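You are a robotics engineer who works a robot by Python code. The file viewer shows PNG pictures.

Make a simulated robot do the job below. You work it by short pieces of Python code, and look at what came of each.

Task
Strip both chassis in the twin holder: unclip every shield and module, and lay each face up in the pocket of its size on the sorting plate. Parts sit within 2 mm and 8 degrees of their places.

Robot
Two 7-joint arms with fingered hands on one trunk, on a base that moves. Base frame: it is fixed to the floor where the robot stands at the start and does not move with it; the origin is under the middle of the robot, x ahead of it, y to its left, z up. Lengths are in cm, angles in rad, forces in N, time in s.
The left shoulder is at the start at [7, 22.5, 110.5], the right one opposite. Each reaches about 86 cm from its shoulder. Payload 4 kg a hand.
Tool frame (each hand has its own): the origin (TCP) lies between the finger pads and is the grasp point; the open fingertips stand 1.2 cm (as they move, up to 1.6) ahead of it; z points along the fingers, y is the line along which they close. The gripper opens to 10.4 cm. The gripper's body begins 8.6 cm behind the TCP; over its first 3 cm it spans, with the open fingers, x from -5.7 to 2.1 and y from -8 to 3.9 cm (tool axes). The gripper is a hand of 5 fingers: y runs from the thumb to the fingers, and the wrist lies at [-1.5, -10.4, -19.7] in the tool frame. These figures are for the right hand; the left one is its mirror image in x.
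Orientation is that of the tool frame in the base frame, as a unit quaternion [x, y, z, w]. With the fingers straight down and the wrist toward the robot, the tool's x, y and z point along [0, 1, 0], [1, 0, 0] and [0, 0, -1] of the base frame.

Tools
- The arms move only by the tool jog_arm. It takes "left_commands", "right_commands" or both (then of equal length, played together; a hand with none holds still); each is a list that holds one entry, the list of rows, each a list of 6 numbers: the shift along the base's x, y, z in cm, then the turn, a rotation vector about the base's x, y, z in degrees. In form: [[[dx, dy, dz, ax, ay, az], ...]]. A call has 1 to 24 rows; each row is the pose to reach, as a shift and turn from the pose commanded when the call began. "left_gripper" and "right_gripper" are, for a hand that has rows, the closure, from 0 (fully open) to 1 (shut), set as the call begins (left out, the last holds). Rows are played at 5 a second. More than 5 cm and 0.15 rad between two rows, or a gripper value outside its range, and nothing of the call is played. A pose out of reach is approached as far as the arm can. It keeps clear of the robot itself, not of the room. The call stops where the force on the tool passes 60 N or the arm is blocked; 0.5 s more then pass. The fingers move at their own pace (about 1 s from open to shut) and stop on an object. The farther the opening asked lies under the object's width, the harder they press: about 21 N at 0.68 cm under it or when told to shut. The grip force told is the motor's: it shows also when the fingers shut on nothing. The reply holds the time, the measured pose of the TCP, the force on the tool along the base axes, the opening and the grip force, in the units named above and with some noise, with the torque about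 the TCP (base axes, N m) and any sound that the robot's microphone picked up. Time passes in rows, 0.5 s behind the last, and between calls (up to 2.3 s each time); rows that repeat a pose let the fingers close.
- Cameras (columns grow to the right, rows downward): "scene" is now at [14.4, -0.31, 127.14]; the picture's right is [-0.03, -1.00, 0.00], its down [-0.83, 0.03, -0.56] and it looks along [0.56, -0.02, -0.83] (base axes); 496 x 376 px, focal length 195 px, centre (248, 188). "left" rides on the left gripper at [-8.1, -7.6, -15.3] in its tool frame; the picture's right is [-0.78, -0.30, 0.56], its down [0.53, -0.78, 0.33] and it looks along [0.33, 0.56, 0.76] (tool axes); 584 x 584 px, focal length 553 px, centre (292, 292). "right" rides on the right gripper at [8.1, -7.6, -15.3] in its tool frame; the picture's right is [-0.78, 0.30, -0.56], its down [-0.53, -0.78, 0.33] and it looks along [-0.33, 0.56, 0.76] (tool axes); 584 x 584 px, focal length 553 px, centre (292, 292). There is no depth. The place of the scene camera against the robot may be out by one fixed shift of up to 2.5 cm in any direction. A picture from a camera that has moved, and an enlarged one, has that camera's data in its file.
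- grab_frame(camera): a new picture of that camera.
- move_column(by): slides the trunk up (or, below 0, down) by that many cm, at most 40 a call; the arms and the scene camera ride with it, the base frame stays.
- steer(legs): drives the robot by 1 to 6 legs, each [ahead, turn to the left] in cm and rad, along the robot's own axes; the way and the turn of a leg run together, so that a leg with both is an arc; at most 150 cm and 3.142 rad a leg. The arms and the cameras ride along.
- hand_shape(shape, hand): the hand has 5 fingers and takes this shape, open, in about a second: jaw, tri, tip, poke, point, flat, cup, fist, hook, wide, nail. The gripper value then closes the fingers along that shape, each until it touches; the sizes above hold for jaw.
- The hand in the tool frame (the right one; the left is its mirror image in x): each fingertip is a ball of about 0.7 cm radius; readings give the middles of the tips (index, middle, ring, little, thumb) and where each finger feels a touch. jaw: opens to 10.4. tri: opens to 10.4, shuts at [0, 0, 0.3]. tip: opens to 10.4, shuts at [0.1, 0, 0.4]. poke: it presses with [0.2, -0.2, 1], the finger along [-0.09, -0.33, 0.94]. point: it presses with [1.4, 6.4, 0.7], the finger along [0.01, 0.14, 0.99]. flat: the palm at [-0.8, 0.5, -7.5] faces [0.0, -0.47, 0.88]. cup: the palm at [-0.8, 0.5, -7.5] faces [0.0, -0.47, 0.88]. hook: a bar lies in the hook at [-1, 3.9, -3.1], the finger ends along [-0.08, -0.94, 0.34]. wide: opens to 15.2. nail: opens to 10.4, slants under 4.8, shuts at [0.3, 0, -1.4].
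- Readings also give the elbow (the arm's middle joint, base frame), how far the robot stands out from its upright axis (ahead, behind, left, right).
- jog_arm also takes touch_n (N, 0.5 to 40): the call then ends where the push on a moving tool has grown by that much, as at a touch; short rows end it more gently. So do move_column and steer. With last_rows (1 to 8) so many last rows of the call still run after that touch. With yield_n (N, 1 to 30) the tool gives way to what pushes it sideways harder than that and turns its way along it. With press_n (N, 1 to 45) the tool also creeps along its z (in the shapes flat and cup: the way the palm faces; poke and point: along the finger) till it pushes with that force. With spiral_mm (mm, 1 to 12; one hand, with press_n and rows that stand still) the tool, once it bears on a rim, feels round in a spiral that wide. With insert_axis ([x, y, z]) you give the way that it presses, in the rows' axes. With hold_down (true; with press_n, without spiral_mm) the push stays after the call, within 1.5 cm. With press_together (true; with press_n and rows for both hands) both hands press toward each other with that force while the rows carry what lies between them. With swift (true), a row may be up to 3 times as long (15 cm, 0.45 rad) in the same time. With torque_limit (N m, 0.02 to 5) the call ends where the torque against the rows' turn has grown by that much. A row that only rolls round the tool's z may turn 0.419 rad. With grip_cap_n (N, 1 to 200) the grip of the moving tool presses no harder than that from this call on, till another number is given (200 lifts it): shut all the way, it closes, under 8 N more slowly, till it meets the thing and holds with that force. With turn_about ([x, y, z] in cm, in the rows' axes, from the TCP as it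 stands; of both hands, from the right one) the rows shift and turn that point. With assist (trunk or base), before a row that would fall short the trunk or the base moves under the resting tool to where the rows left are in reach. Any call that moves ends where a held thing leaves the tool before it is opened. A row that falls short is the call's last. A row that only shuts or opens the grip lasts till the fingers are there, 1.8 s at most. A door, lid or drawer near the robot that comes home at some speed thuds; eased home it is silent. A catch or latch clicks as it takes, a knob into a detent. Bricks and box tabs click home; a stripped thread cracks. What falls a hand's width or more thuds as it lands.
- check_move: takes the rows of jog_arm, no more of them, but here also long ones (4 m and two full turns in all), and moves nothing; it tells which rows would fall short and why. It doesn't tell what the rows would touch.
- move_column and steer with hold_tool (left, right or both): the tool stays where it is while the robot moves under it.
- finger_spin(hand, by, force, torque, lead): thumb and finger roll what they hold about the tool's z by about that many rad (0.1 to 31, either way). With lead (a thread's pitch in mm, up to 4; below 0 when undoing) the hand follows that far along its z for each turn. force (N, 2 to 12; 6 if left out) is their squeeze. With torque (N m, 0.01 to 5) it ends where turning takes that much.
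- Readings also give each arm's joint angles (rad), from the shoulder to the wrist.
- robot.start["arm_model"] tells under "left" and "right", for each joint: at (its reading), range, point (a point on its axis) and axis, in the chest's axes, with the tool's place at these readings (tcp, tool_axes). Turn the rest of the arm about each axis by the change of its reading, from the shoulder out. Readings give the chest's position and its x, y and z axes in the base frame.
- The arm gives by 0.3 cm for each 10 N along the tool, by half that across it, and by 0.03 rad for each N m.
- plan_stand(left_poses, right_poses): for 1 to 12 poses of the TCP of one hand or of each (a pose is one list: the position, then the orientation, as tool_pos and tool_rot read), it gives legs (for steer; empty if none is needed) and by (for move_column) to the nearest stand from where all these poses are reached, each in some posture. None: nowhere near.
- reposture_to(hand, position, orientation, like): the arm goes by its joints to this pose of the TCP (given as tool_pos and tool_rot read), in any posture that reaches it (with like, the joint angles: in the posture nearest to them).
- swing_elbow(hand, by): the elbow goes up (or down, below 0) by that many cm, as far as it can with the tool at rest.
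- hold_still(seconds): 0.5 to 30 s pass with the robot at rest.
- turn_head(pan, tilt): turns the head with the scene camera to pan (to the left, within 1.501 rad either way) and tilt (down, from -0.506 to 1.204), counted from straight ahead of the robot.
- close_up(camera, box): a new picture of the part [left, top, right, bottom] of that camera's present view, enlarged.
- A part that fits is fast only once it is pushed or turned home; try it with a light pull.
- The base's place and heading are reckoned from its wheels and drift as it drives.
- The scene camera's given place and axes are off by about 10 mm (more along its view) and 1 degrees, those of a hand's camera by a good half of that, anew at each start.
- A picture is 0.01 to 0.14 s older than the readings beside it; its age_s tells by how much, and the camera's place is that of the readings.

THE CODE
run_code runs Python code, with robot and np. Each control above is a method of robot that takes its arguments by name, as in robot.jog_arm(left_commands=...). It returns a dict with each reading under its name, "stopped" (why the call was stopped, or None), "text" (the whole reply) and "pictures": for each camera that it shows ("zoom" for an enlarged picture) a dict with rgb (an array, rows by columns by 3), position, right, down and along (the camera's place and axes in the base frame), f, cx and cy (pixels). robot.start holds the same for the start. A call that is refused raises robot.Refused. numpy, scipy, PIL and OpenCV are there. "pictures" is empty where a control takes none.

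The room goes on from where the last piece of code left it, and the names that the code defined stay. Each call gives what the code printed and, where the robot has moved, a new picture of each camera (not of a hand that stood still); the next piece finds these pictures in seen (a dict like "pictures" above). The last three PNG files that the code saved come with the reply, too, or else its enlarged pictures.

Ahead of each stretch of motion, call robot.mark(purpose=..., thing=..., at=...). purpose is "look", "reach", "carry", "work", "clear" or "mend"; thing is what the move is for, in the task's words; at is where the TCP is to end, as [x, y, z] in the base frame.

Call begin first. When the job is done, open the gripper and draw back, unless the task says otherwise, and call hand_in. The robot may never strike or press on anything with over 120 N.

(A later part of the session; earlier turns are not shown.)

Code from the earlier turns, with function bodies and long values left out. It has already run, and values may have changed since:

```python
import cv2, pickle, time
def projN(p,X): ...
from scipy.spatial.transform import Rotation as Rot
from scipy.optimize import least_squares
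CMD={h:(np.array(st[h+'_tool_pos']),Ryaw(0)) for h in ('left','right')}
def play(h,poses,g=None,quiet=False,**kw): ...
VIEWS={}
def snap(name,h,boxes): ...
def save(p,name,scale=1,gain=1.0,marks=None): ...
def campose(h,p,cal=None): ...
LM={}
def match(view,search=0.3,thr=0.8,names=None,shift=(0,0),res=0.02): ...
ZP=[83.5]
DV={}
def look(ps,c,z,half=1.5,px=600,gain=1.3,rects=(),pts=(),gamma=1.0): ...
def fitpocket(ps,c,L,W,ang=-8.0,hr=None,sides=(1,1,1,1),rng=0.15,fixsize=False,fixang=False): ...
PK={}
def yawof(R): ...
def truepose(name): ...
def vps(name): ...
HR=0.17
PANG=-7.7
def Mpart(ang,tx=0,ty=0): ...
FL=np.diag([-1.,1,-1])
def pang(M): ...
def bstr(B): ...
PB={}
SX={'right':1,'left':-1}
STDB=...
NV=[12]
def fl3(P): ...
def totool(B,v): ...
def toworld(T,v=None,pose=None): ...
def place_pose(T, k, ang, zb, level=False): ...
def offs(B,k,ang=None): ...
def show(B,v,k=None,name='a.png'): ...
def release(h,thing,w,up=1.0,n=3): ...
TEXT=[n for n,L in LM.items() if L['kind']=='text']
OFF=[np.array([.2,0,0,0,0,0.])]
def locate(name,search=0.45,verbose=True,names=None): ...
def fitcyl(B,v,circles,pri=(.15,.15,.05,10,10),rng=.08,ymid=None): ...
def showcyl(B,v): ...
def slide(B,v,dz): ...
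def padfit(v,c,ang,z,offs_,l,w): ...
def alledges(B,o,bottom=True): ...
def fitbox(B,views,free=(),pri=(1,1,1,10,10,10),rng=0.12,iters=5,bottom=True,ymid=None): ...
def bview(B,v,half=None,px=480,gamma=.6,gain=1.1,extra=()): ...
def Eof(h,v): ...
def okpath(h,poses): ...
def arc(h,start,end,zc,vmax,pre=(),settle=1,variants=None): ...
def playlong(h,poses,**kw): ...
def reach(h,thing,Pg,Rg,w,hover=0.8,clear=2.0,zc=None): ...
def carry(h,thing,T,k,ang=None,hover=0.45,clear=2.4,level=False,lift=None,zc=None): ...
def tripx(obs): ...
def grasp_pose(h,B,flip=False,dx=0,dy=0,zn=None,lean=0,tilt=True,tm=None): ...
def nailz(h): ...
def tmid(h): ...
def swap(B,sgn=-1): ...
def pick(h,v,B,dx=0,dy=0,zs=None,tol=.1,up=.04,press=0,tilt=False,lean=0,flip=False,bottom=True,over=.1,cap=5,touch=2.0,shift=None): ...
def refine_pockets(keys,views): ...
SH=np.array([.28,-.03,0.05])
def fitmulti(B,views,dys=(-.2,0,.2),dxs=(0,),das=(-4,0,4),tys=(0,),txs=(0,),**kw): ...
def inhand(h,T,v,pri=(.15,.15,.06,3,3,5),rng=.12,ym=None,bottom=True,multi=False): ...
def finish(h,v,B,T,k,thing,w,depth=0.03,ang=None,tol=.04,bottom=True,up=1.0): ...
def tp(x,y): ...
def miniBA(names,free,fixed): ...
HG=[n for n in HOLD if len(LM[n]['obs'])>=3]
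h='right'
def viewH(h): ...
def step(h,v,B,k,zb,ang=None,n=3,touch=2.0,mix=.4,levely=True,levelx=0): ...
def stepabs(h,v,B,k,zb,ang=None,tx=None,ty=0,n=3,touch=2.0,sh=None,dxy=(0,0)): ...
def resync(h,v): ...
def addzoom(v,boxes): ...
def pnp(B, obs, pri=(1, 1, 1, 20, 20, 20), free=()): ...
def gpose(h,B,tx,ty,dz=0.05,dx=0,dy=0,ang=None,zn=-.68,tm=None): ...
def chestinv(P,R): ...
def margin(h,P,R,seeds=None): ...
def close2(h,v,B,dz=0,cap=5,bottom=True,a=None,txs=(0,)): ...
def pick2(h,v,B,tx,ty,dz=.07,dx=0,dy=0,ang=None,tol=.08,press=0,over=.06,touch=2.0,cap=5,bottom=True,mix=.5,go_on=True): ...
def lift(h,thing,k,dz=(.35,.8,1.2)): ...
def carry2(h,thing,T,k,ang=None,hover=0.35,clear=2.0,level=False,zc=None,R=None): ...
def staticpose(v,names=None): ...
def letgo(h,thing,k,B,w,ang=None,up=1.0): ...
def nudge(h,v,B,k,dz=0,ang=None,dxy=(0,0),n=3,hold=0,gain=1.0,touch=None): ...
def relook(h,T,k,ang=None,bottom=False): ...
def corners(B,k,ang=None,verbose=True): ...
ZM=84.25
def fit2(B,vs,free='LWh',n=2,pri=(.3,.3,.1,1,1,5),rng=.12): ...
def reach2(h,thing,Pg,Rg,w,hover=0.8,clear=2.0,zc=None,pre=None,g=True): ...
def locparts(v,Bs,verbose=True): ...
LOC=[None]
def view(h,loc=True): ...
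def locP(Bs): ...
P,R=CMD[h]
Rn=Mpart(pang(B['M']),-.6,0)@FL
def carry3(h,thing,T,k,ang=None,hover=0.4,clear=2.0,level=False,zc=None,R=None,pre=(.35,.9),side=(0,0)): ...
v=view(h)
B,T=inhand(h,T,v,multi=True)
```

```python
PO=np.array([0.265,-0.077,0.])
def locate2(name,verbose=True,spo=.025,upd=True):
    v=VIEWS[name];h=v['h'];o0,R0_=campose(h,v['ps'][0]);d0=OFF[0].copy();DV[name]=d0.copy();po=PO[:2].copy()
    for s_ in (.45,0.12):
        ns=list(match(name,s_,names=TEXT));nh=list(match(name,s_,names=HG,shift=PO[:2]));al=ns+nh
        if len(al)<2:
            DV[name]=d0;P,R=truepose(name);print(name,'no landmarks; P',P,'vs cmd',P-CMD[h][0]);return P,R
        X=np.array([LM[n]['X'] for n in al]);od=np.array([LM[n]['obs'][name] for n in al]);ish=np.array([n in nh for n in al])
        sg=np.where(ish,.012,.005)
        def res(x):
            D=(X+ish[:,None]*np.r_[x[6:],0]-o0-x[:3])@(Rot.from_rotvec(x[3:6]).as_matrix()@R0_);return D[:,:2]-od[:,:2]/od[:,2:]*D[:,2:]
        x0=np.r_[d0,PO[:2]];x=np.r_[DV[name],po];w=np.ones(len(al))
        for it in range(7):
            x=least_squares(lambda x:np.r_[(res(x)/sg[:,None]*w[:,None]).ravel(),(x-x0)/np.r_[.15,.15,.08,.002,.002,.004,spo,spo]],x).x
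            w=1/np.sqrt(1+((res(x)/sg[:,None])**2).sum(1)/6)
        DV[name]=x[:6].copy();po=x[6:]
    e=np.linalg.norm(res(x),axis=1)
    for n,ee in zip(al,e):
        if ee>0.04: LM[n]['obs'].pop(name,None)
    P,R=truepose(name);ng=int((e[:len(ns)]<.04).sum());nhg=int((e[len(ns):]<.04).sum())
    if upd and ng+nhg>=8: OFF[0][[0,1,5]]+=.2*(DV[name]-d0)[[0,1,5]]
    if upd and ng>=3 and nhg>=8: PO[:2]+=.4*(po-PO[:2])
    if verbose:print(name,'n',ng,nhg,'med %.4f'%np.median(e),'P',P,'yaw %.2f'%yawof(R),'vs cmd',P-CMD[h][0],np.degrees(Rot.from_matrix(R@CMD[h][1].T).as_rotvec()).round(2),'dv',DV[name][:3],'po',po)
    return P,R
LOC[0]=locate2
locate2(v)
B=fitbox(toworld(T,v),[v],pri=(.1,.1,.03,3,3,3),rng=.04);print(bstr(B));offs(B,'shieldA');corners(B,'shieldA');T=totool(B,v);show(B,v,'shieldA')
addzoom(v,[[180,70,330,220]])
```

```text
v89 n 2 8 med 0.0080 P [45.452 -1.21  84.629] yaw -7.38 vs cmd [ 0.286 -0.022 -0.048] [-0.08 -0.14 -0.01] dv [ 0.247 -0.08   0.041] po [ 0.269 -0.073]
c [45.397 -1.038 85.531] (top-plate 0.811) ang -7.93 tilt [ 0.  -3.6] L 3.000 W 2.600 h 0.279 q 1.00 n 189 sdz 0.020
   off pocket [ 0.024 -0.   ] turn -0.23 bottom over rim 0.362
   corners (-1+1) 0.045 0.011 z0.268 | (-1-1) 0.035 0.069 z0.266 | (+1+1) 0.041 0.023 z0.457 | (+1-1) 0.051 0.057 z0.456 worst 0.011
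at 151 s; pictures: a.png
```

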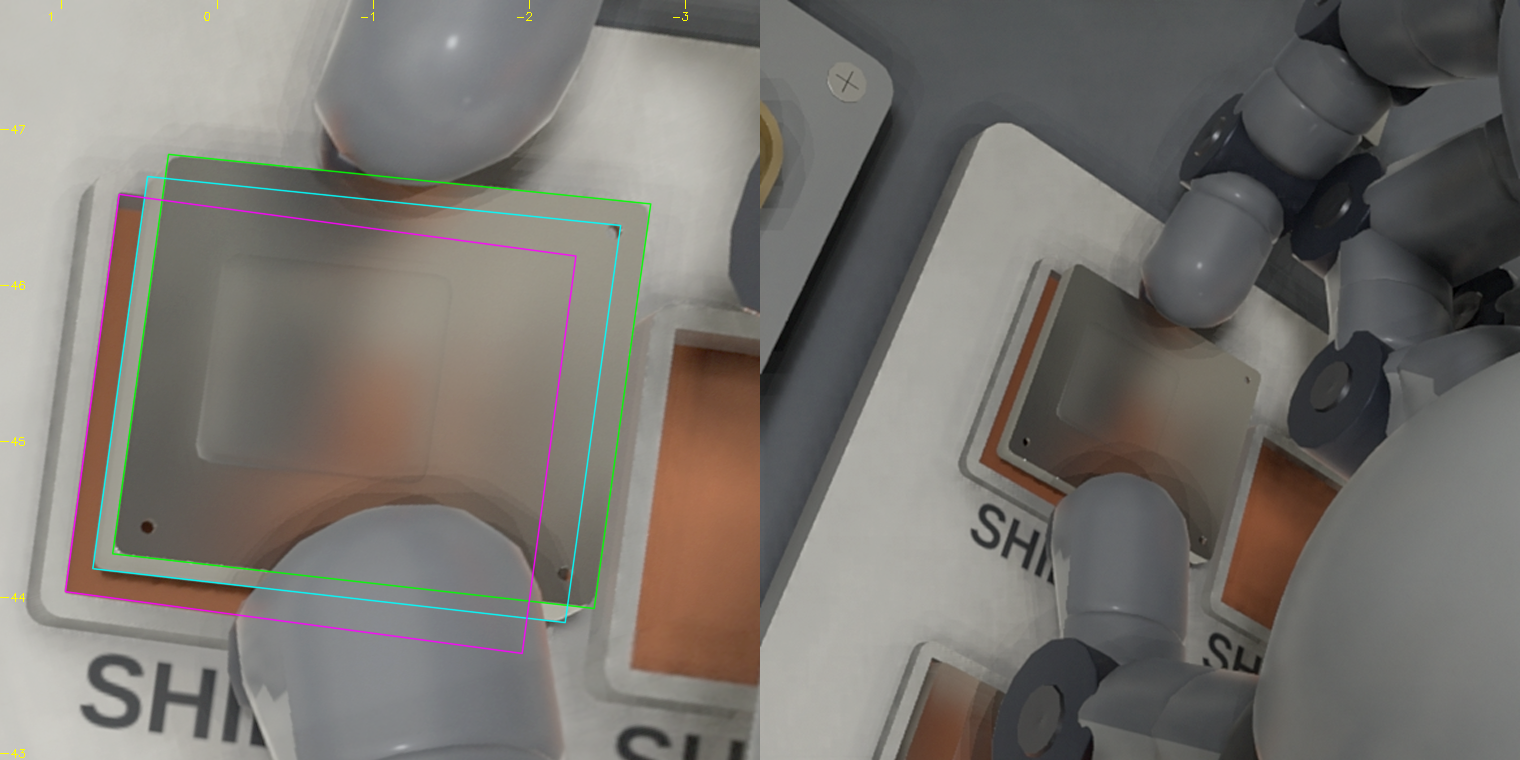

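```python
def look2(h,T,k,ang=None,bottom=True,name='a.png'):
    v=view(h);B=fitbox(toworld(T,v),[v],pri=(.1,.1,.02,2,2,3),rng=.04,bottom=bottom)
    if B['q']<.85:B=fitmulti(toworld(T,v),[v],dys=(-.06,0,.06),dxs=(-.07,.07),das=(-2,0,2),tys=(-3,0,3),pri=(.12,.12,.03,3,4,4),rng=.05,bottom=bottom)
    print(bstr(B));offs(B,k,ang);w=corners(B,k,ang);T=totool(B,v);print('   in tool',T['c']);show(B,v,k,name);return v,B,T,w
r=nudge(h,v,B,'shieldA',dz=-.22,n=2,hold=1,touch=2.2)
v,B,T,w=look2(h,T,'shieldA')
```

```text
off pocket [ 0.024 -0.   ] turn -0.23 bottom over rim 0.362
t 152.2 stop None P [45.07 -1.01 84.26] cmd-err [-0.073  0.177 -0.198] rot-err [-0.01 -0.16  0.17] F [-0.5, 0.3, -0.1] w 2.08 gf 5.0 tips [0.24, 1.7, -1.41] [0.32, -1.87, -1.5] q [1.438, 0.255, -2.049, 1.95, -2.513, 1.436, -1.051]
   | right_touch: [[-0.13, 1.27, -0.81], -, -, -, [-0.07, -1.41, -0.78]]
   | right joints allow a turn about the tool's z of: [5.411, -1.571]
v90 n 1 7 med 0.0107 P [45.471 -1.158 84.439] yaw -6.98 vs cmd [ 0.328  0.03  -0.019] [-0.13 -0.1   0.16] dv [ 0.324 -0.111 -0.002] po [ 0.272 -0.06 ]
c [45.419 -0.952 85.344] (top-plate 0.624) ang -8.19 tilt [-0.3 -5.5] L 3.000 W 2.600 h 0.279 q 0.84 n 196 sdz 0.021
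   off pocket [0.042 0.077] turn -0.49 bottom over rim 0.176
   corners (-1+1) -0.024 -0.004 z0.026 | (-1-1) -0.046 0.084 z0.041 | (+1+1) 0.118 0.020 z0.311 | (+1-1) 0.140 0.060 z0.327 worst -0.046
   in tool [ 0.196 -0.075 -0.906]
at 152 s; pictures: scene, a.png
```

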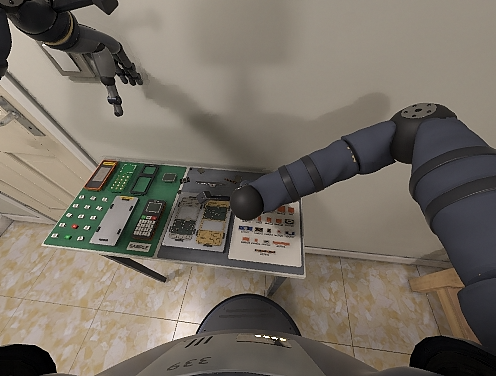

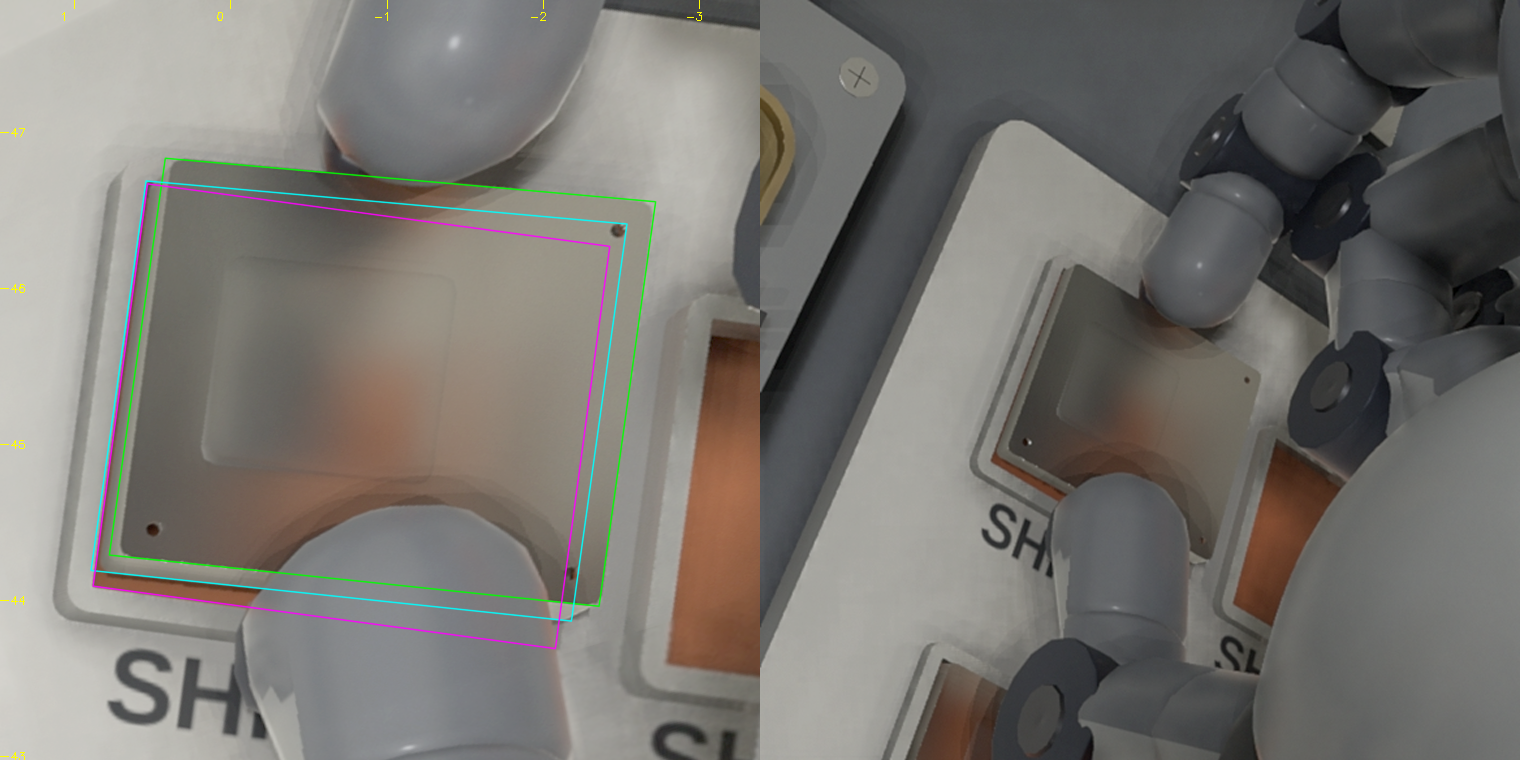

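```python
def unmoved(v1,v2,B1):
    # shift of the held part's outline between two hand pictures (px in the middle zoom), by local template matches
    p1=vps(v1)[1];a=cv2.GaussianBlur(cv2.cvtColor(VIEWS[v1]['ps'][1]['rgb'],cv2.COLOR_RGB2GRAY).astype(np.float32),(0,0),1);b=cv2.GaussianBlur(cv2.cvtColor(VIEWS[v2]['ps'][1]['rgb'],cv2.COLOR_RGB2GRAY).astype(np.float32),(0,0),1);out=[]
    for sx,sy in ((-1,-1),(1,1),(1,-1),(-1,1)):
        X=B1['c']+B1['M']@np.array([sx*(B1['L']/2-.2),sy*(B1['W']/2-.2),0]);u,w_=projN(p1,X).round().astype(int)
        if min(u,w_)<25 or max(u,w_)>558:continue
        C=cv2.matchTemplate(b[w_-22:w_+23,u-22:u+23],a[w_-10:w_+11,u-10:u+11],cv2.TM_CCOEFF_NORMED);i,j=np.unravel_index(C.argmax(),C.shape);out.append((int(j-12),int(i-12),round(float(C.max()),2)))
    return out
def look2(h,T,k,ang=None,bottom=True,name='a.png',v=None,free=False):
    v=v or view(h);B0=toworld(T,v)
    if free:B=fitmulti(B0,[v],dys=(-.06,0,.06),dxs=(-.07,.07),das=(-2,0,2),tys=(-3,0,3),pri=(.12,.12,.03,3,4,4),rng=.04,bottom=bottom)
    else:B=fitbox(B0,[v],pri=(.01,.01,.005,.3,.3,.5),rng=.02,iters=1,bottom=bottom)
    print(bstr(B));offs(B,k,ang);w=corners(B,k,ang);T=totool(B,v);print('   in tool',T['c']);show(B,v,k,name);return v,B,T,w
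B89=fitbox(toworld(T,'v89'),['v89'],pri=(.1,.1,.03,3,3,3),rng=.08);print(bstr(B89));T=totool(B89,'v89')
print(unmoved('v89',v,B89))
v,B,T,w=look2(h,T,'shieldA',v=v)
f=fitpocket(vps(v),PK['shieldA'][0],3.08,2.68,ang=PANG,sides=(0,1,1,0),rng=.06,fixsize=True,fixang=True);print(f)
```

```text
c [45.397 -1.038 85.53 ] (top-plate 0.810) ang -7.94 tilt [ 0.  -3.6] L 3.000 W 2.600 h 0.279 q 1.00 n 189 sdz 0.020
[(0, 0, 0.97), (-2, 1, 0.87), (1, 0, 0.98), (-9, 4, 0.84)]
c [45.415 -0.987 85.339] (top-plate 0.619) ang -7.54 tilt [ 0.  -3.6] L 3.000 W 2.600 h 0.279 q 1.00 n 192 sdz 0.005
   off pocket [0.042 0.05 ] turn 0.16 bottom over rim 0.170
   corners (-1+1) -0.016 0.009 z0.076 | (-1-1) -0.009 0.071 z0.076 | (+1+1) 0.102 0.001 z0.264 | (+1-1) 0.095 0.079 z0.264 worst -0.016
   in tool [ 0.161 -0.074 -0.9  ]
(array([45.365, -1.045]), np.float64(-7.7), 3.08, 2.68, 0.989247311827957)
at 152 s; pictures: a.png
```

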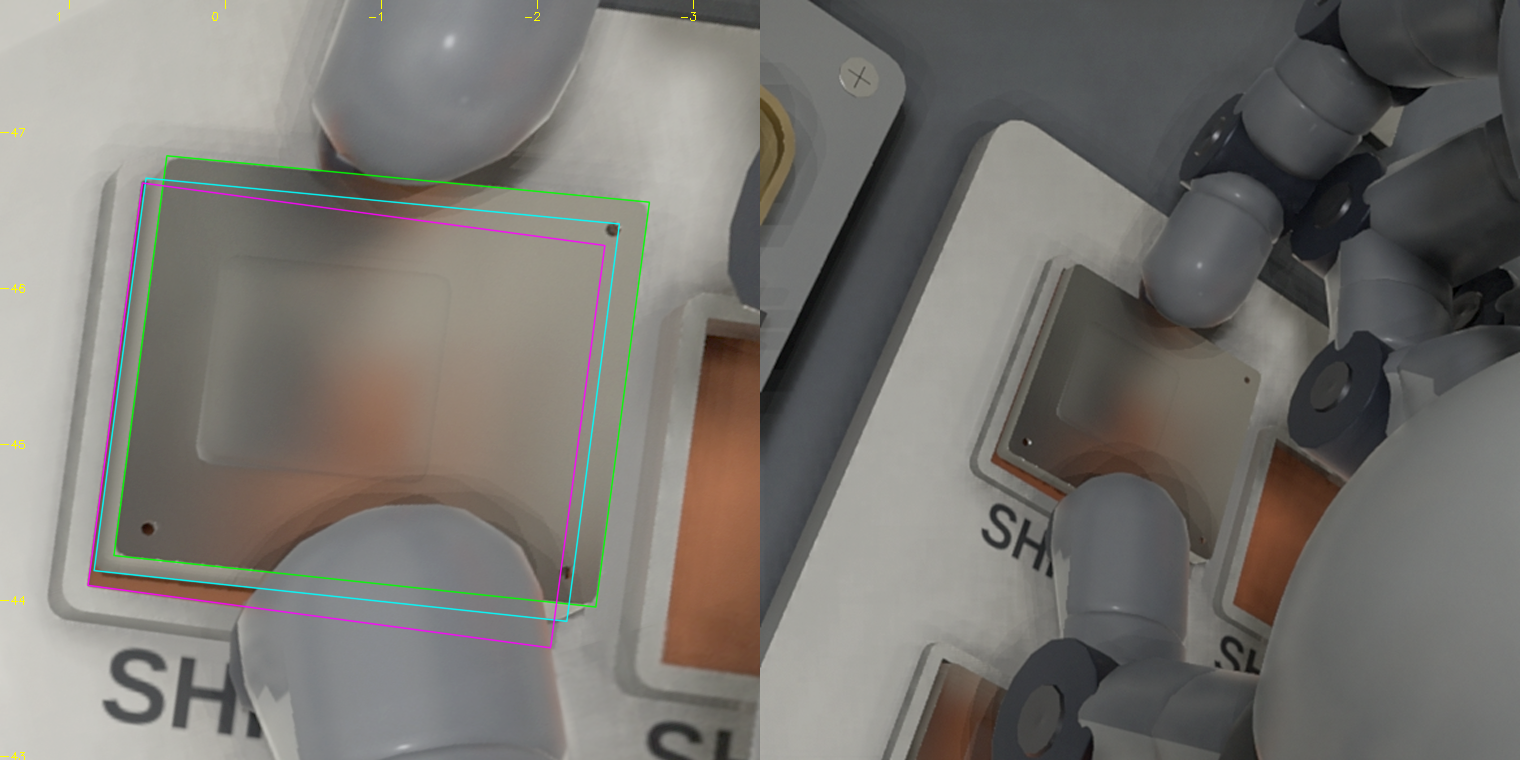

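```python
P,R=CMD[h]
r=play(h,[(P+[-.055,-.075,-.03],R),(P+[-.055,-.075,-.12],R)],touch_n=2.2)
v0=v;B0=B;v,B,T,w=look2(h,T,'shieldA');print(unmoved(v0,v,B0))
```

```text
t 152.9 stop None P [44.98 -1.16 84.22] cmd-err [-0.108  0.102 -0.118] rot-err [-0.01 -0.16  0.17] F [-0.7, 0.9, -0.1] w 2.08 gf 5.6 tips [0.24, 1.7, -1.41] [0.32, -1.87, -1.5] q [1.436, 0.258, -2.053, 1.953, -2.517, 1.436, -1.045]
   | right_touch: [[-0.02, 1.26, -0.77], -, -, -, [-0.13, -1.38, -0.71]]
   | right joints allow a turn about the tool's z of: [5.411, -1.571]
v91 n 2 9 med 0.0077 P [45.35  -1.318 84.275] yaw -6.93 vs cmd [ 0.262 -0.055 -0.062] [-0.05 -0.16  0.21] dv [ 0.269 -0.116  0.11 ] po [ 0.268 -0.078]
c [45.295 -1.148 85.175] (top-plate 0.455) ang -7.49 tilt [ 0.1 -3.6] L 3.000 W 2.600 h 0.279 q 1.00 n 191 sdz 0.005
   off pocket [-0.078 -0.11 ] turn 0.21 bottom over rim 0.006
   corners (-1+1) 0.158 0.108 z-0.086 | (-1-1) 0.167 -0.028 z-0.088 | (+1+1) -0.072 0.097 z0.100 | (+1-1) -0.081 -0.017 z0.098 worst -0.081
   in tool [ 0.162 -0.072 -0.9  ]
[(0, -1, 0.95), (0, 0, 0.99), (-1, -1, 0.93), (-7, -1, 0.85)]
at 153 s; pictures: scene, a.png
```

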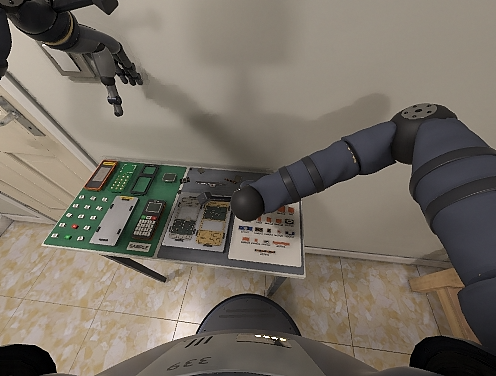

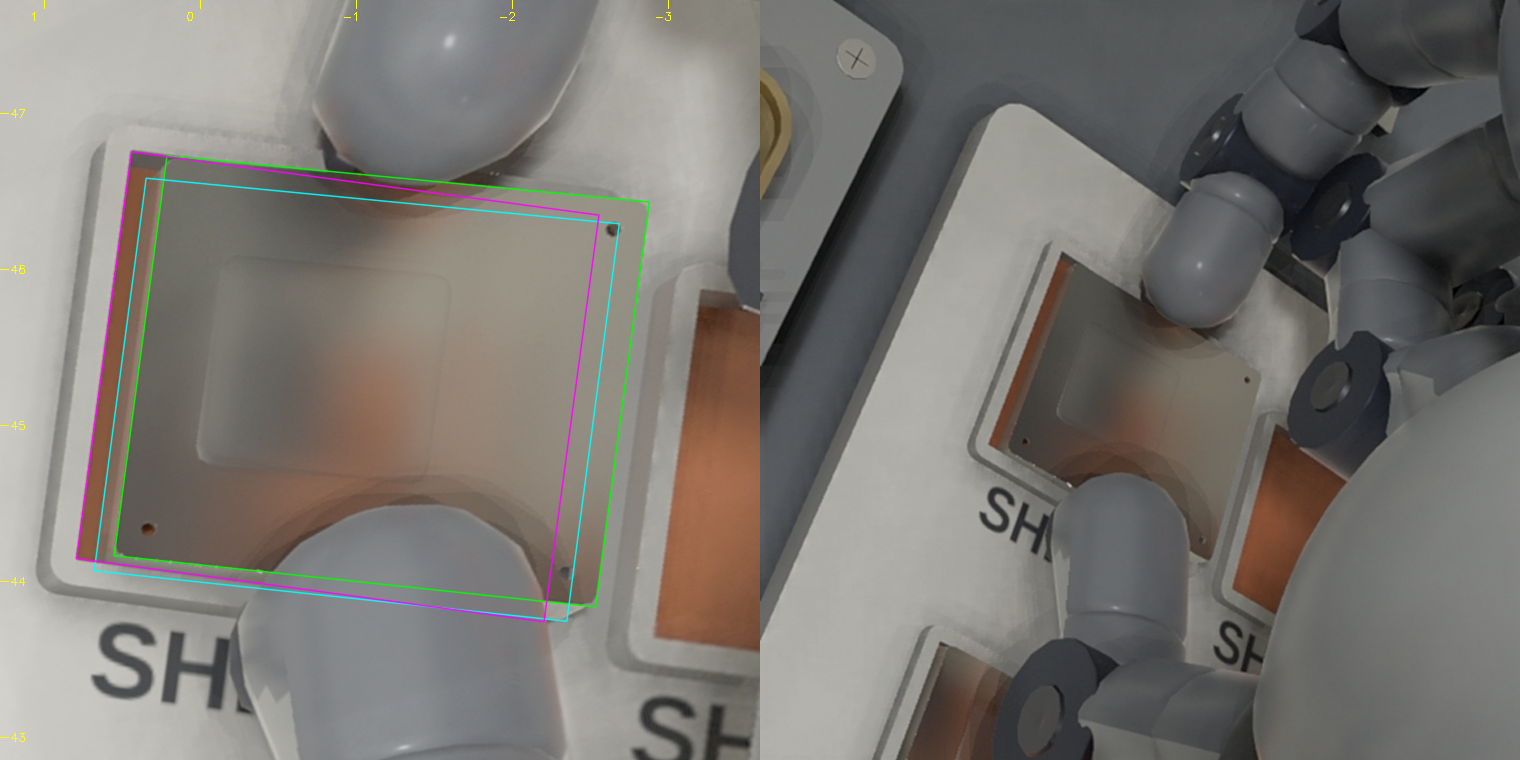

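```python
P,R=CMD[h]
r=play(h,[(P+[.045,.10,0.0],R)]*2,touch_n=2.5)
v0=v;B0=B;v,B,T,w=look2(h,T,'shieldA');print(unmoved(v0,v,B0))
if w>0.008 and B['q']>.85: v=letgo(h,'big shield','shieldA',B,2.6)
```

```text
t 153.5 stop None P [45.01 -1.1  84.23] cmd-err [-0.123  0.062 -0.108] rot-err [-0.01 -0.16  0.08] F [-0.3, -0.1, 0.9] w 2.08 gf 4.5 tips [0.24, 1.7, -1.41] [0.32, -1.87, -1.5] q [1.436, 0.255, -2.051, 1.951, -2.517, 1.438, -1.045]
   | right_touch: [[-0.11, 1.14, -0.83], -, -, -, [-0.15, -1.39, -0.7]]
   | right joints allow a turn about the tool's z of: [5.411, -1.571]
v92 n 2 9 med 0.0095 P [45.372 -1.214 84.285] yaw -6.99 vs cmd [ 0.239 -0.051 -0.052] [-0.04 -0.13  0.14] dv [ 0.258 -0.089  0.045] po [ 0.27  -0.076]
c [45.321 -1.045 85.184] (top-plate 0.464) ang -7.61 tilt [-0.  -3.5] L 3.000 W 2.600 h 0.279 q 1.00 n 192 sdz 0.005
   off pocket [-0.052 -0.007] turn 0.09 bottom over rim 0.015
   corners (-1+1) 0.055 0.093 z-0.078 | (-1-1) 0.059 -0.013 z-0.077 | (+1+1) 0.030 0.089 z0.107 | (+1-1) 0.027 -0.009 z0.108 worst -0.009
   in tool [ 0.161 -0.069 -0.899]
[(0, 0, 0.97), (0, 0, 1.0), (0, -1, 0.95), (-9, 10, 0.82)]
at 154 s; pictures: scene, a.png
```

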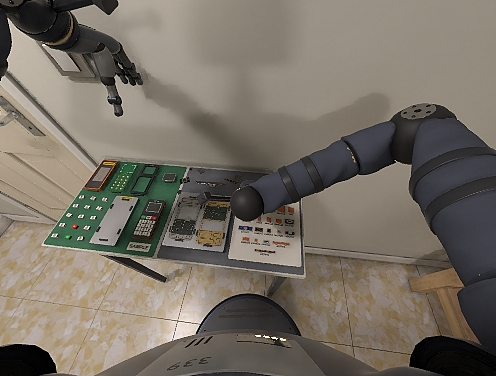

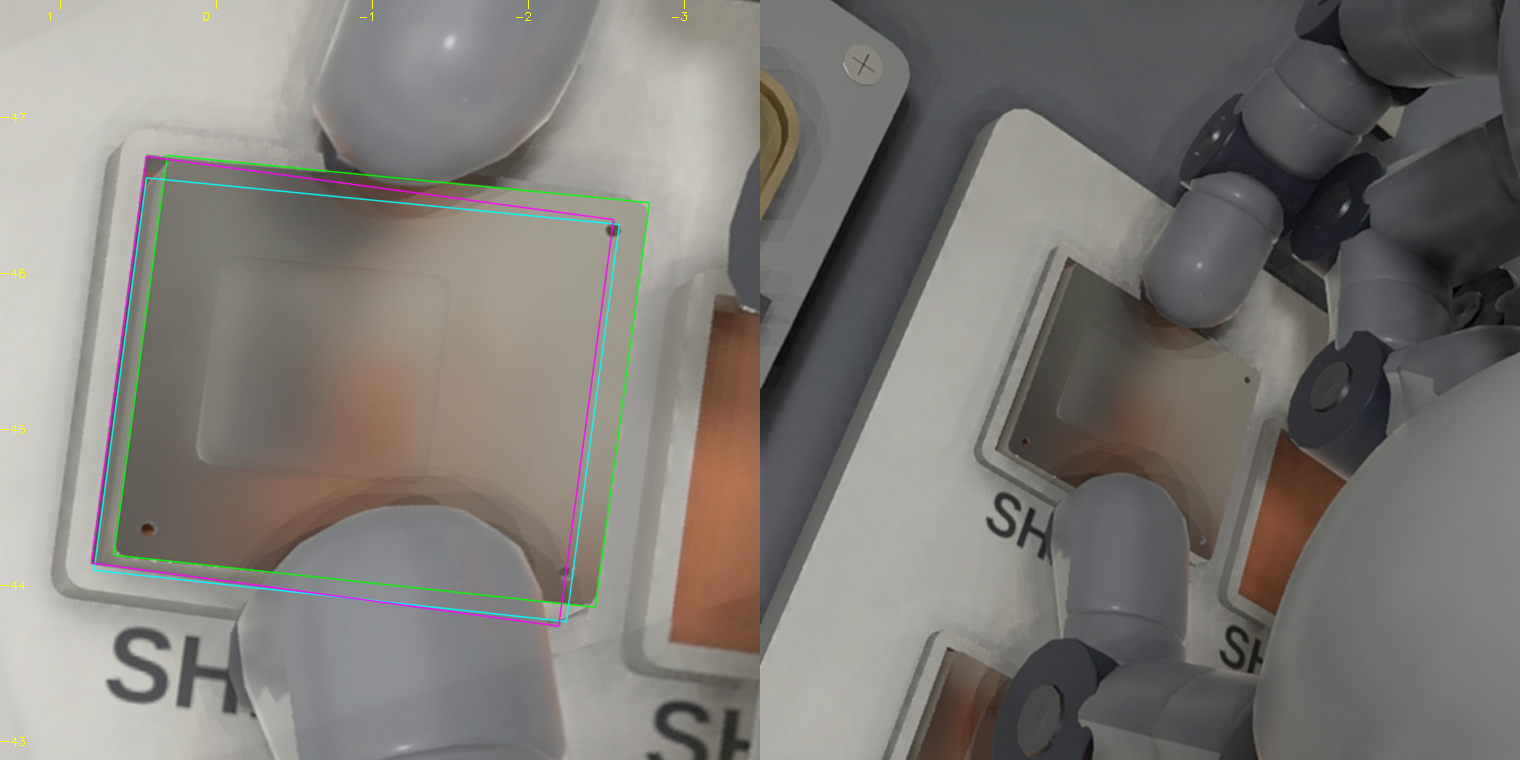

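```python
def lies(v,k,B,ang=None,name='b.png'):
    a=PANG if ang is None else ang;best=None
    for tx,ty,dz in ((0,0,0),(-6*1.5/B['W'],0,.085),(6*1.5/B['W'],0,.085),(0,-10/B['L'],.085),(0,10/B['L'],.085)):
        Bc=dict(B);Bc['c']=np.r_[PK[k][0],ZP[0]+B['h']+dz];Bc['M']=Mpart(a,tx,ty)
        f=fitmulti(Bc,[v],dys=(-.06,0,.06),das=(-2,0,2),pri=(.08,.08,.02,1.5,1.5,2),bottom=False,rng=.035)
        print('   %.2f n %d'%(f['q'],f['n']),bstr(f)[:85])
        if best is None or f['q']*f['n']>best['q']*best['n']*1.02:best=f
    print('lies:',bstr(best));corners(best,k,ang);show(best,v,k,name);return best
def letgo(h,thing,k,B,w,ang=None,up=1.0):
    release(h,thing,w,up=up);v=view(h);lies(v,k,B,ang);return v
v=letgo(h,'big shield','shieldA',B,2.6)
```

```text
t 155.4 stop None P [45.   -0.99 85.25] cmd-err [-0.133  0.172 -0.088] rot-err [-0.01 -0.16  0.17] F [1.1, -0.1, -0.1] w 2.61 gf 0.0 tips [0.26, 1.95, -1.38] [0.14, -2.13, -1.51] q [1.456, 0.26, -2.037, 1.969, -2.494, 1.449, -1.054]
   | right joints allow a turn about the tool's z of: [4.887, -1.571]
v93 n 2 8 med 0.0066 P [45.388 -1.173 85.361] yaw -6.95 vs cmd [ 0.255 -0.01   0.023] [-0.08 -0.18  0.19] dv [ 0.326 -0.091  0.068] po [ 0.266 -0.074]
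   1.00 n 144 c [45.324 -1.049 85.01 ] (top-plate 0.290) ang -8.06 tilt [-0.2 -1.1] L 3.000 W 2.600
   0.99 n 145 c [45.306 -1.029 85.092] (top-plate 0.372) ang -7.18 tilt [0.7 0.8] L 3.000 W 2.600 h
   0.99 n 145 c [45.309 -1.033 85.083] (top-plate 0.363) ang -7.23 tilt [0.9 0.8] L 3.000 W 2.600 h
   0.88 n 145 c [45.281 -1.024 85.093] (top-plate 0.373) ang -6.48 tilt [2.4 0.9] L 3.000 W 2.600 h
   0.99 n 145 c [45.307 -1.03  85.09 ] (top-plate 0.370) ang -7.19 tilt [0.9 0.8] L 3.000 W 2.600 h
lies: c [45.324 -1.049 85.01 ] (top-plate 0.290) ang -8.06 tilt [-0.2 -1.1] L 3.000 W 2.600 h 0.279 q 1.00 n 144 sdz 0.018
   corners (-1+1) 0.054 0.079 z-0.192 | (-1-1) 0.037 0.001 z-0.182 | (+1+1) 0.027 0.098 z-0.137 | (+1-1) 0.043 -0.017 z-0.126 worst 0.013
at 155 s; pictures: scene, right, b.png
```

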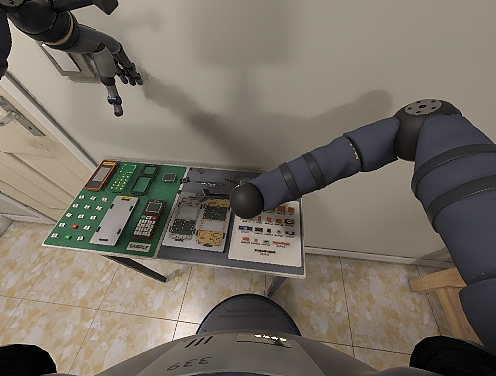

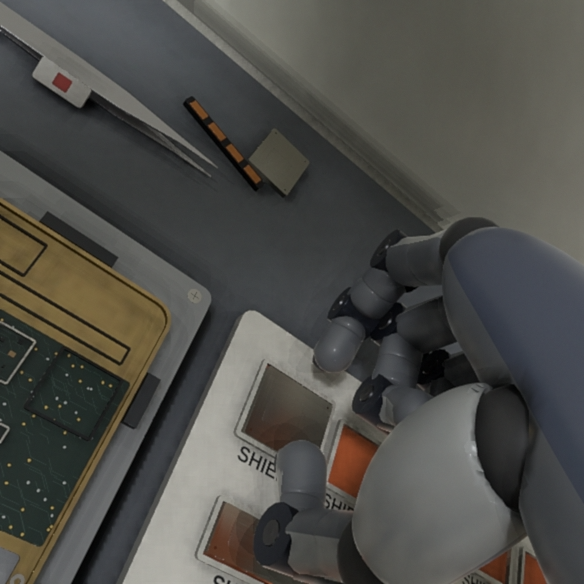

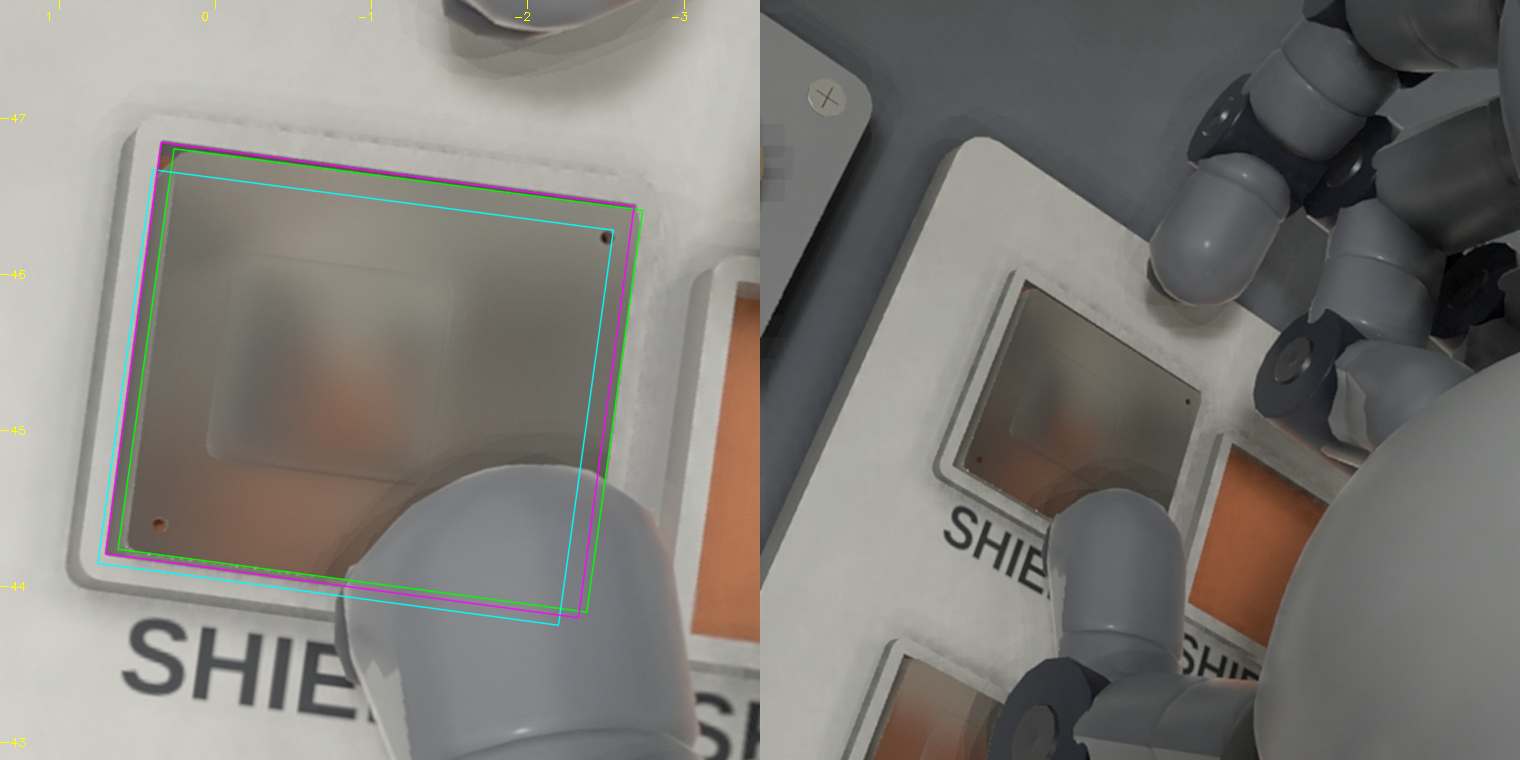

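```python
SH=np.array([0.28,-0.04,0.0])
B=dict(PB['sim']);B['boxvec']=None;Pg,Rg=gpose(h,B,0,0,dz=.06,tm=[.2,-.06])
r=reach2(h,'SIM holder',Pg-SH,Rg,2.0,hover=.9,clear=2.3)
LOC[0]=None;v=view(h,loc=False)
print(list(match(v,.45,names=TEXT)),list(match(v,.45,names=HG,shift=PO[:2])))
locparts(v,[PB['sim'],PB['shieldB']])
B=fitbox(B,[v],pri=(.2,.2,.02,1,1,4),rng=.12);print(bstr(B))
ps=VIEWS[v]['ps'];save(np.hstack([ps[2]['rgb'],bview(B,v,px=584),bview(PB['shieldB'],v,px=584)]),'a.png',gain=1.2)
```

```text
t 157.2 stop None P [52.46 -4.75 84.34] cmd-err [ 0.187 -0.063 -0.176] rot-err [ 0.06 -0.25 -0.01] F [-1.3, -0.5, -0.4] w 2.0 gf 0.0 tips [0.24, 1.66, -1.45] [0.25, -1.82, -1.55] q [1.464, 0.328, -2.032, 1.782, -2.461, 1.304, -1.164]
   | right joints allow a turn about the tool's z of: [5.061, -1.222]
[] []
v94 P [52.643 -4.73  84.359] vs cmd [ 0.37  -0.043 -0.157] dv [ 0.358 -0.14   0.008] [(1.0, array([-0.   ,  0.017,  0.011])), (0.98, array([-0.027,  0.001,  0.041]))]
c [52.539 -4.51  84.479] (top-plate -0.241) ang -11.65 tilt [ 0.  -0.2] L 1.700 W 1.700 h 0.245 q 1.00 n 124 sdz 0.019
at 157 s; pictures: scene, right, a.png
```

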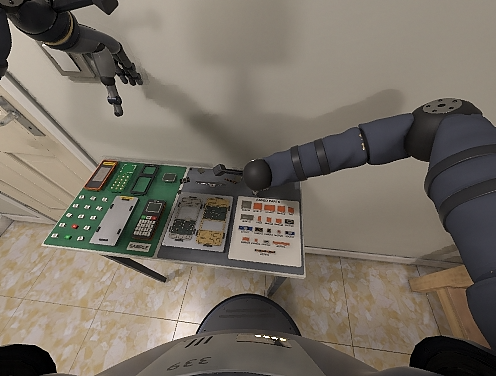

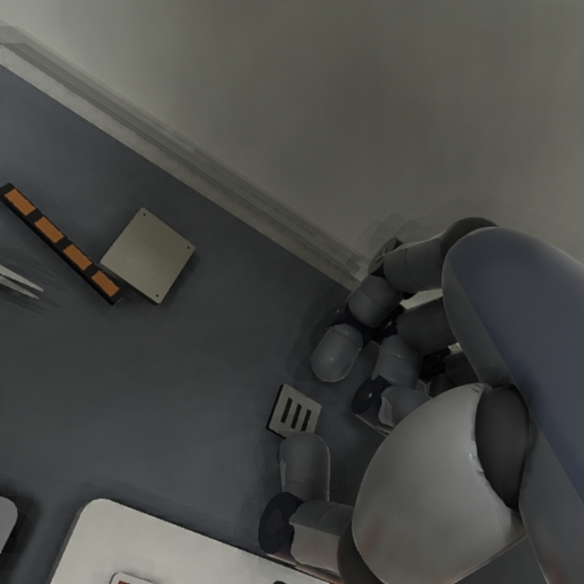

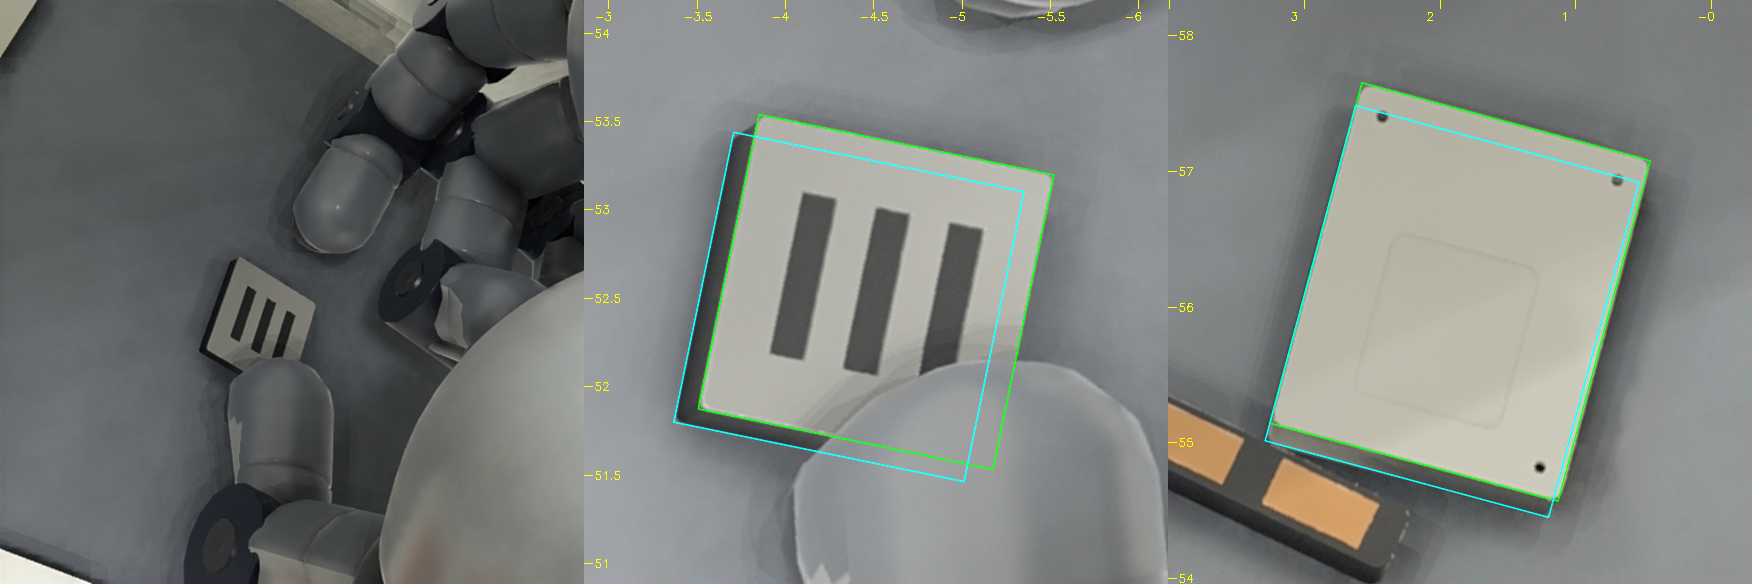

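```python
addzoom(v,[[0,170,140,310],[80,190,210,320]])
_tmid=tmid
def tmid(h):
    t=_tmid(h);return np.array([t[0]-0.25*SX[h],t[1]])
LOC[0]=locP([PB['sim'],PB['shieldB']])
SH=np.array([0.30,-0.04,-0.07])
v,B,T=pick2(h,v,B,0,0,dz=.06,mix=.5,go_on=False,over=.02)
```

```text
t 158.4 stop None P [52.46 -4.37 83.52] cmd-err [ 0.177  0.11  -0.103] rot-err [ 0.04 -0.41  0.04] F [-0.3, 0.5, -0.1] w 2.0 gf 0.0 tips [0.24, 1.66, -1.45] [0.25, -1.82, -1.55] q [1.449, 0.318, -2.039, 1.765, -2.477, 1.297, -1.157]
   | right joints allow a turn about the tool's z of: [5.411, -1.222]
v95 P [52.313 -4.128 84.214] vs cmd [0.03  0.352 0.592] dv [-0.064  0.315  0.772] [(0.98, array([-0.087,  0.1  ,  0.14 ])), (0.94, array([ 0.144, -0.05 , -0.18 ]))]
vs goal [-0.305  0.394  0.685]
before shut c [52.468 -4.515 84.509] (top-plate -0.211) ang -13.80 tilt [-3.3 -4.6] L 1.700 W 1.700 h 0.245 q 0.80 n 122 sdz 0.028 moved 0.08
NOT shut
at 158 s; pictures: scene, right, a.png
```

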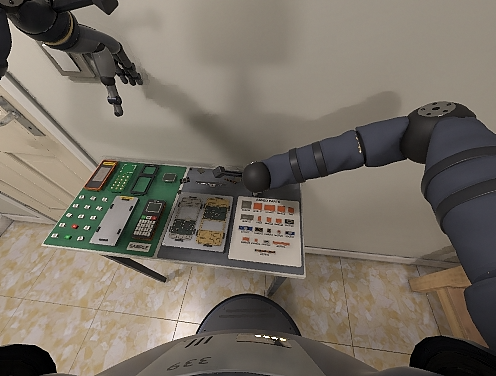

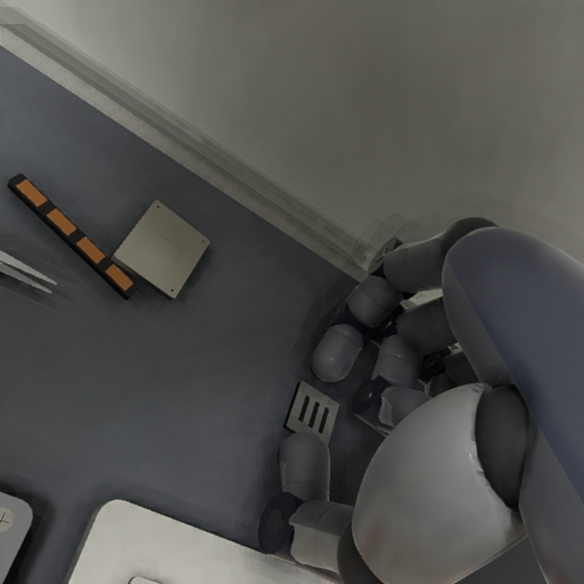

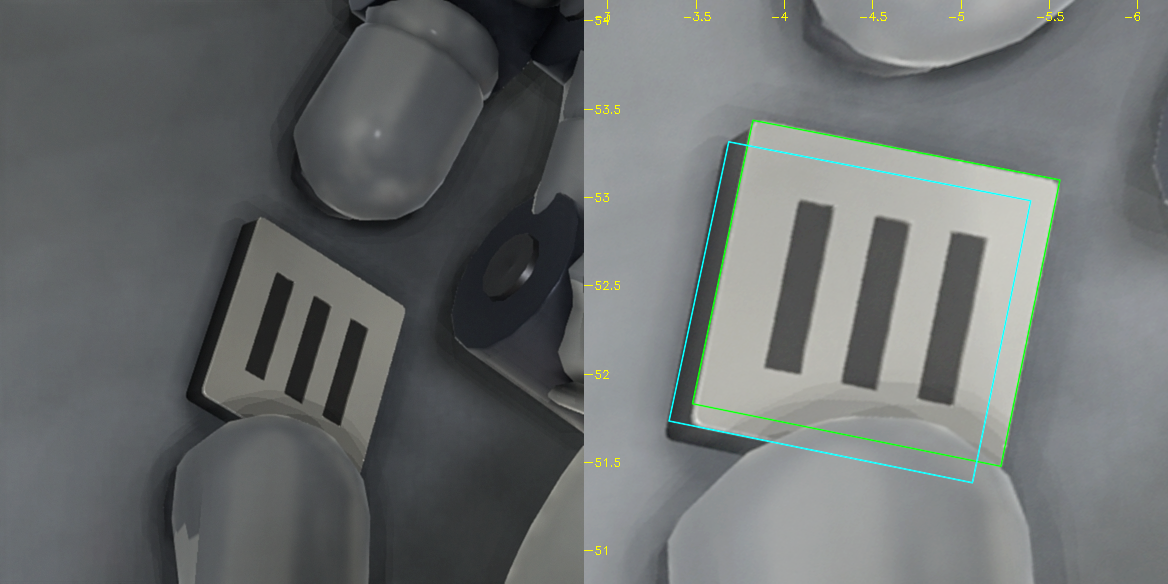

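```python
def locparts(v,Bs,verbose=True,d0=None):
    h=VIEWS[v]['h'];DV[v]=OFF[0].copy()
    P,R=truepose(v);DV[v][:3]+=.6*(CMD[h][0]+SH-P) if d0 is None else d0-DV[v][:3];dp=DV[v][:3].copy()
    for it in range(3):
        Hs=np.diag(1/np.array([.12,.12,.1])**2);g=Hs@(DV[v][:3]-dp);out=[]
        for b in Bs:
            kw=dict(pri=(1,1,.002,.05,.05,.3))
            f=fitmulti(b,[v],dys=(-.12,0,.12),dxs=(-.12,0,.12),das=(0,),rng=.07,**kw) if it==0 else fitbox(b,[v],rng=.05,**kw)
            o=vps(v)[0]['position'];u=(b['c']-o)/np.linalg.norm(b['c']-o)
            W=(np.eye(3)-np.outer(u,u))/.012**2
            if f['q']>.75:Hs=Hs+W;g=g+W@(f['c']-b['c'])
            out.append((round(f['q'],2),(f['c']-b['c']).round(3)))
        DV[v][:3]-=np.linalg.solve(Hs,g)
    P,R=truepose(v)
    if verbose:print(v,'P',P,'vs cmd',P-CMD[h][0],'dv',DV[v][:3],out)
    return P,R
def locP(Bs): return lambda n:locparts(n,Bs)
P,R=locparts(v,[PB['sim'],PB['shieldB']])
B=dict(PB['sim']);B=fitbox(B,[v],pri=(.1,.1,.02,1,1,3),rng=.05);print(bstr(B),totool(B,v)['c'])
```

```text
v95 P [52.658 -4.53  83.607] vs cmd [ 0.376 -0.05  -0.016] dv [ 0.282 -0.087  0.165] [(1.0, array([-0.008, -0.005, -0.   ])), (0.95, array([-0.024, -0.037,  0.   ]))]
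c [52.536 -4.514 84.482] (top-plate -0.238) ang -11.58 tilt [ 0.1 -0.4] L 1.700 W 1.700 h 0.245 q 1.00 n 118 sdz 0.019 [-0.009 -0.118 -0.876]
at 158 s; pictures: none, as the robot has not moved
```

```python
LOC[0]=locP([PB['shieldB']])
v,B,T=close2(h,v,B,dz=.05)
```

```text
t 159.9 stop None P [52.18 -4.52 83.5 ] cmd-err [-0.103 -0.04  -0.073] rot-err [ 0.04 -0.41  0.04] F [-0.1, 0.3, 1.5] w 1.19 gf 4.8 tips [0.32, 1.24, -1.43] [0.34, -1.5, -1.49] q [1.449, 0.319, -2.039, 1.768, -2.477, 1.297, -1.155]
   | left_mean force: [-0.22, -0.18, 0.21]
   | right_mean force: [-0.19, -0.16, 0.98]
   | right_touch: [[-0.07, 0.62, -0.85], -, -, -, [0.07, -1.04, -0.73]]
   | right joints allow a turn about the tool's z of: [5.411, -1.222]
v96 P [52.607 -4.596 83.54 ] vs cmd [ 0.324 -0.115 -0.033] dv [ 0.271 -0.156 -0.016] [(0.96, array([-0.   ,  0.001,  0.   ]))]
c [52.486 -4.495 84.477] (top-plate -0.243) ang -12.12 tilt [ 0.4 -0.2] L 1.700 W 1.700 h 0.245 q 1.00 n 92 sdz 0.036
in tool [ 0.074 -0.132 -0.939]
at 160 s; pictures: scene, right, a.png
```

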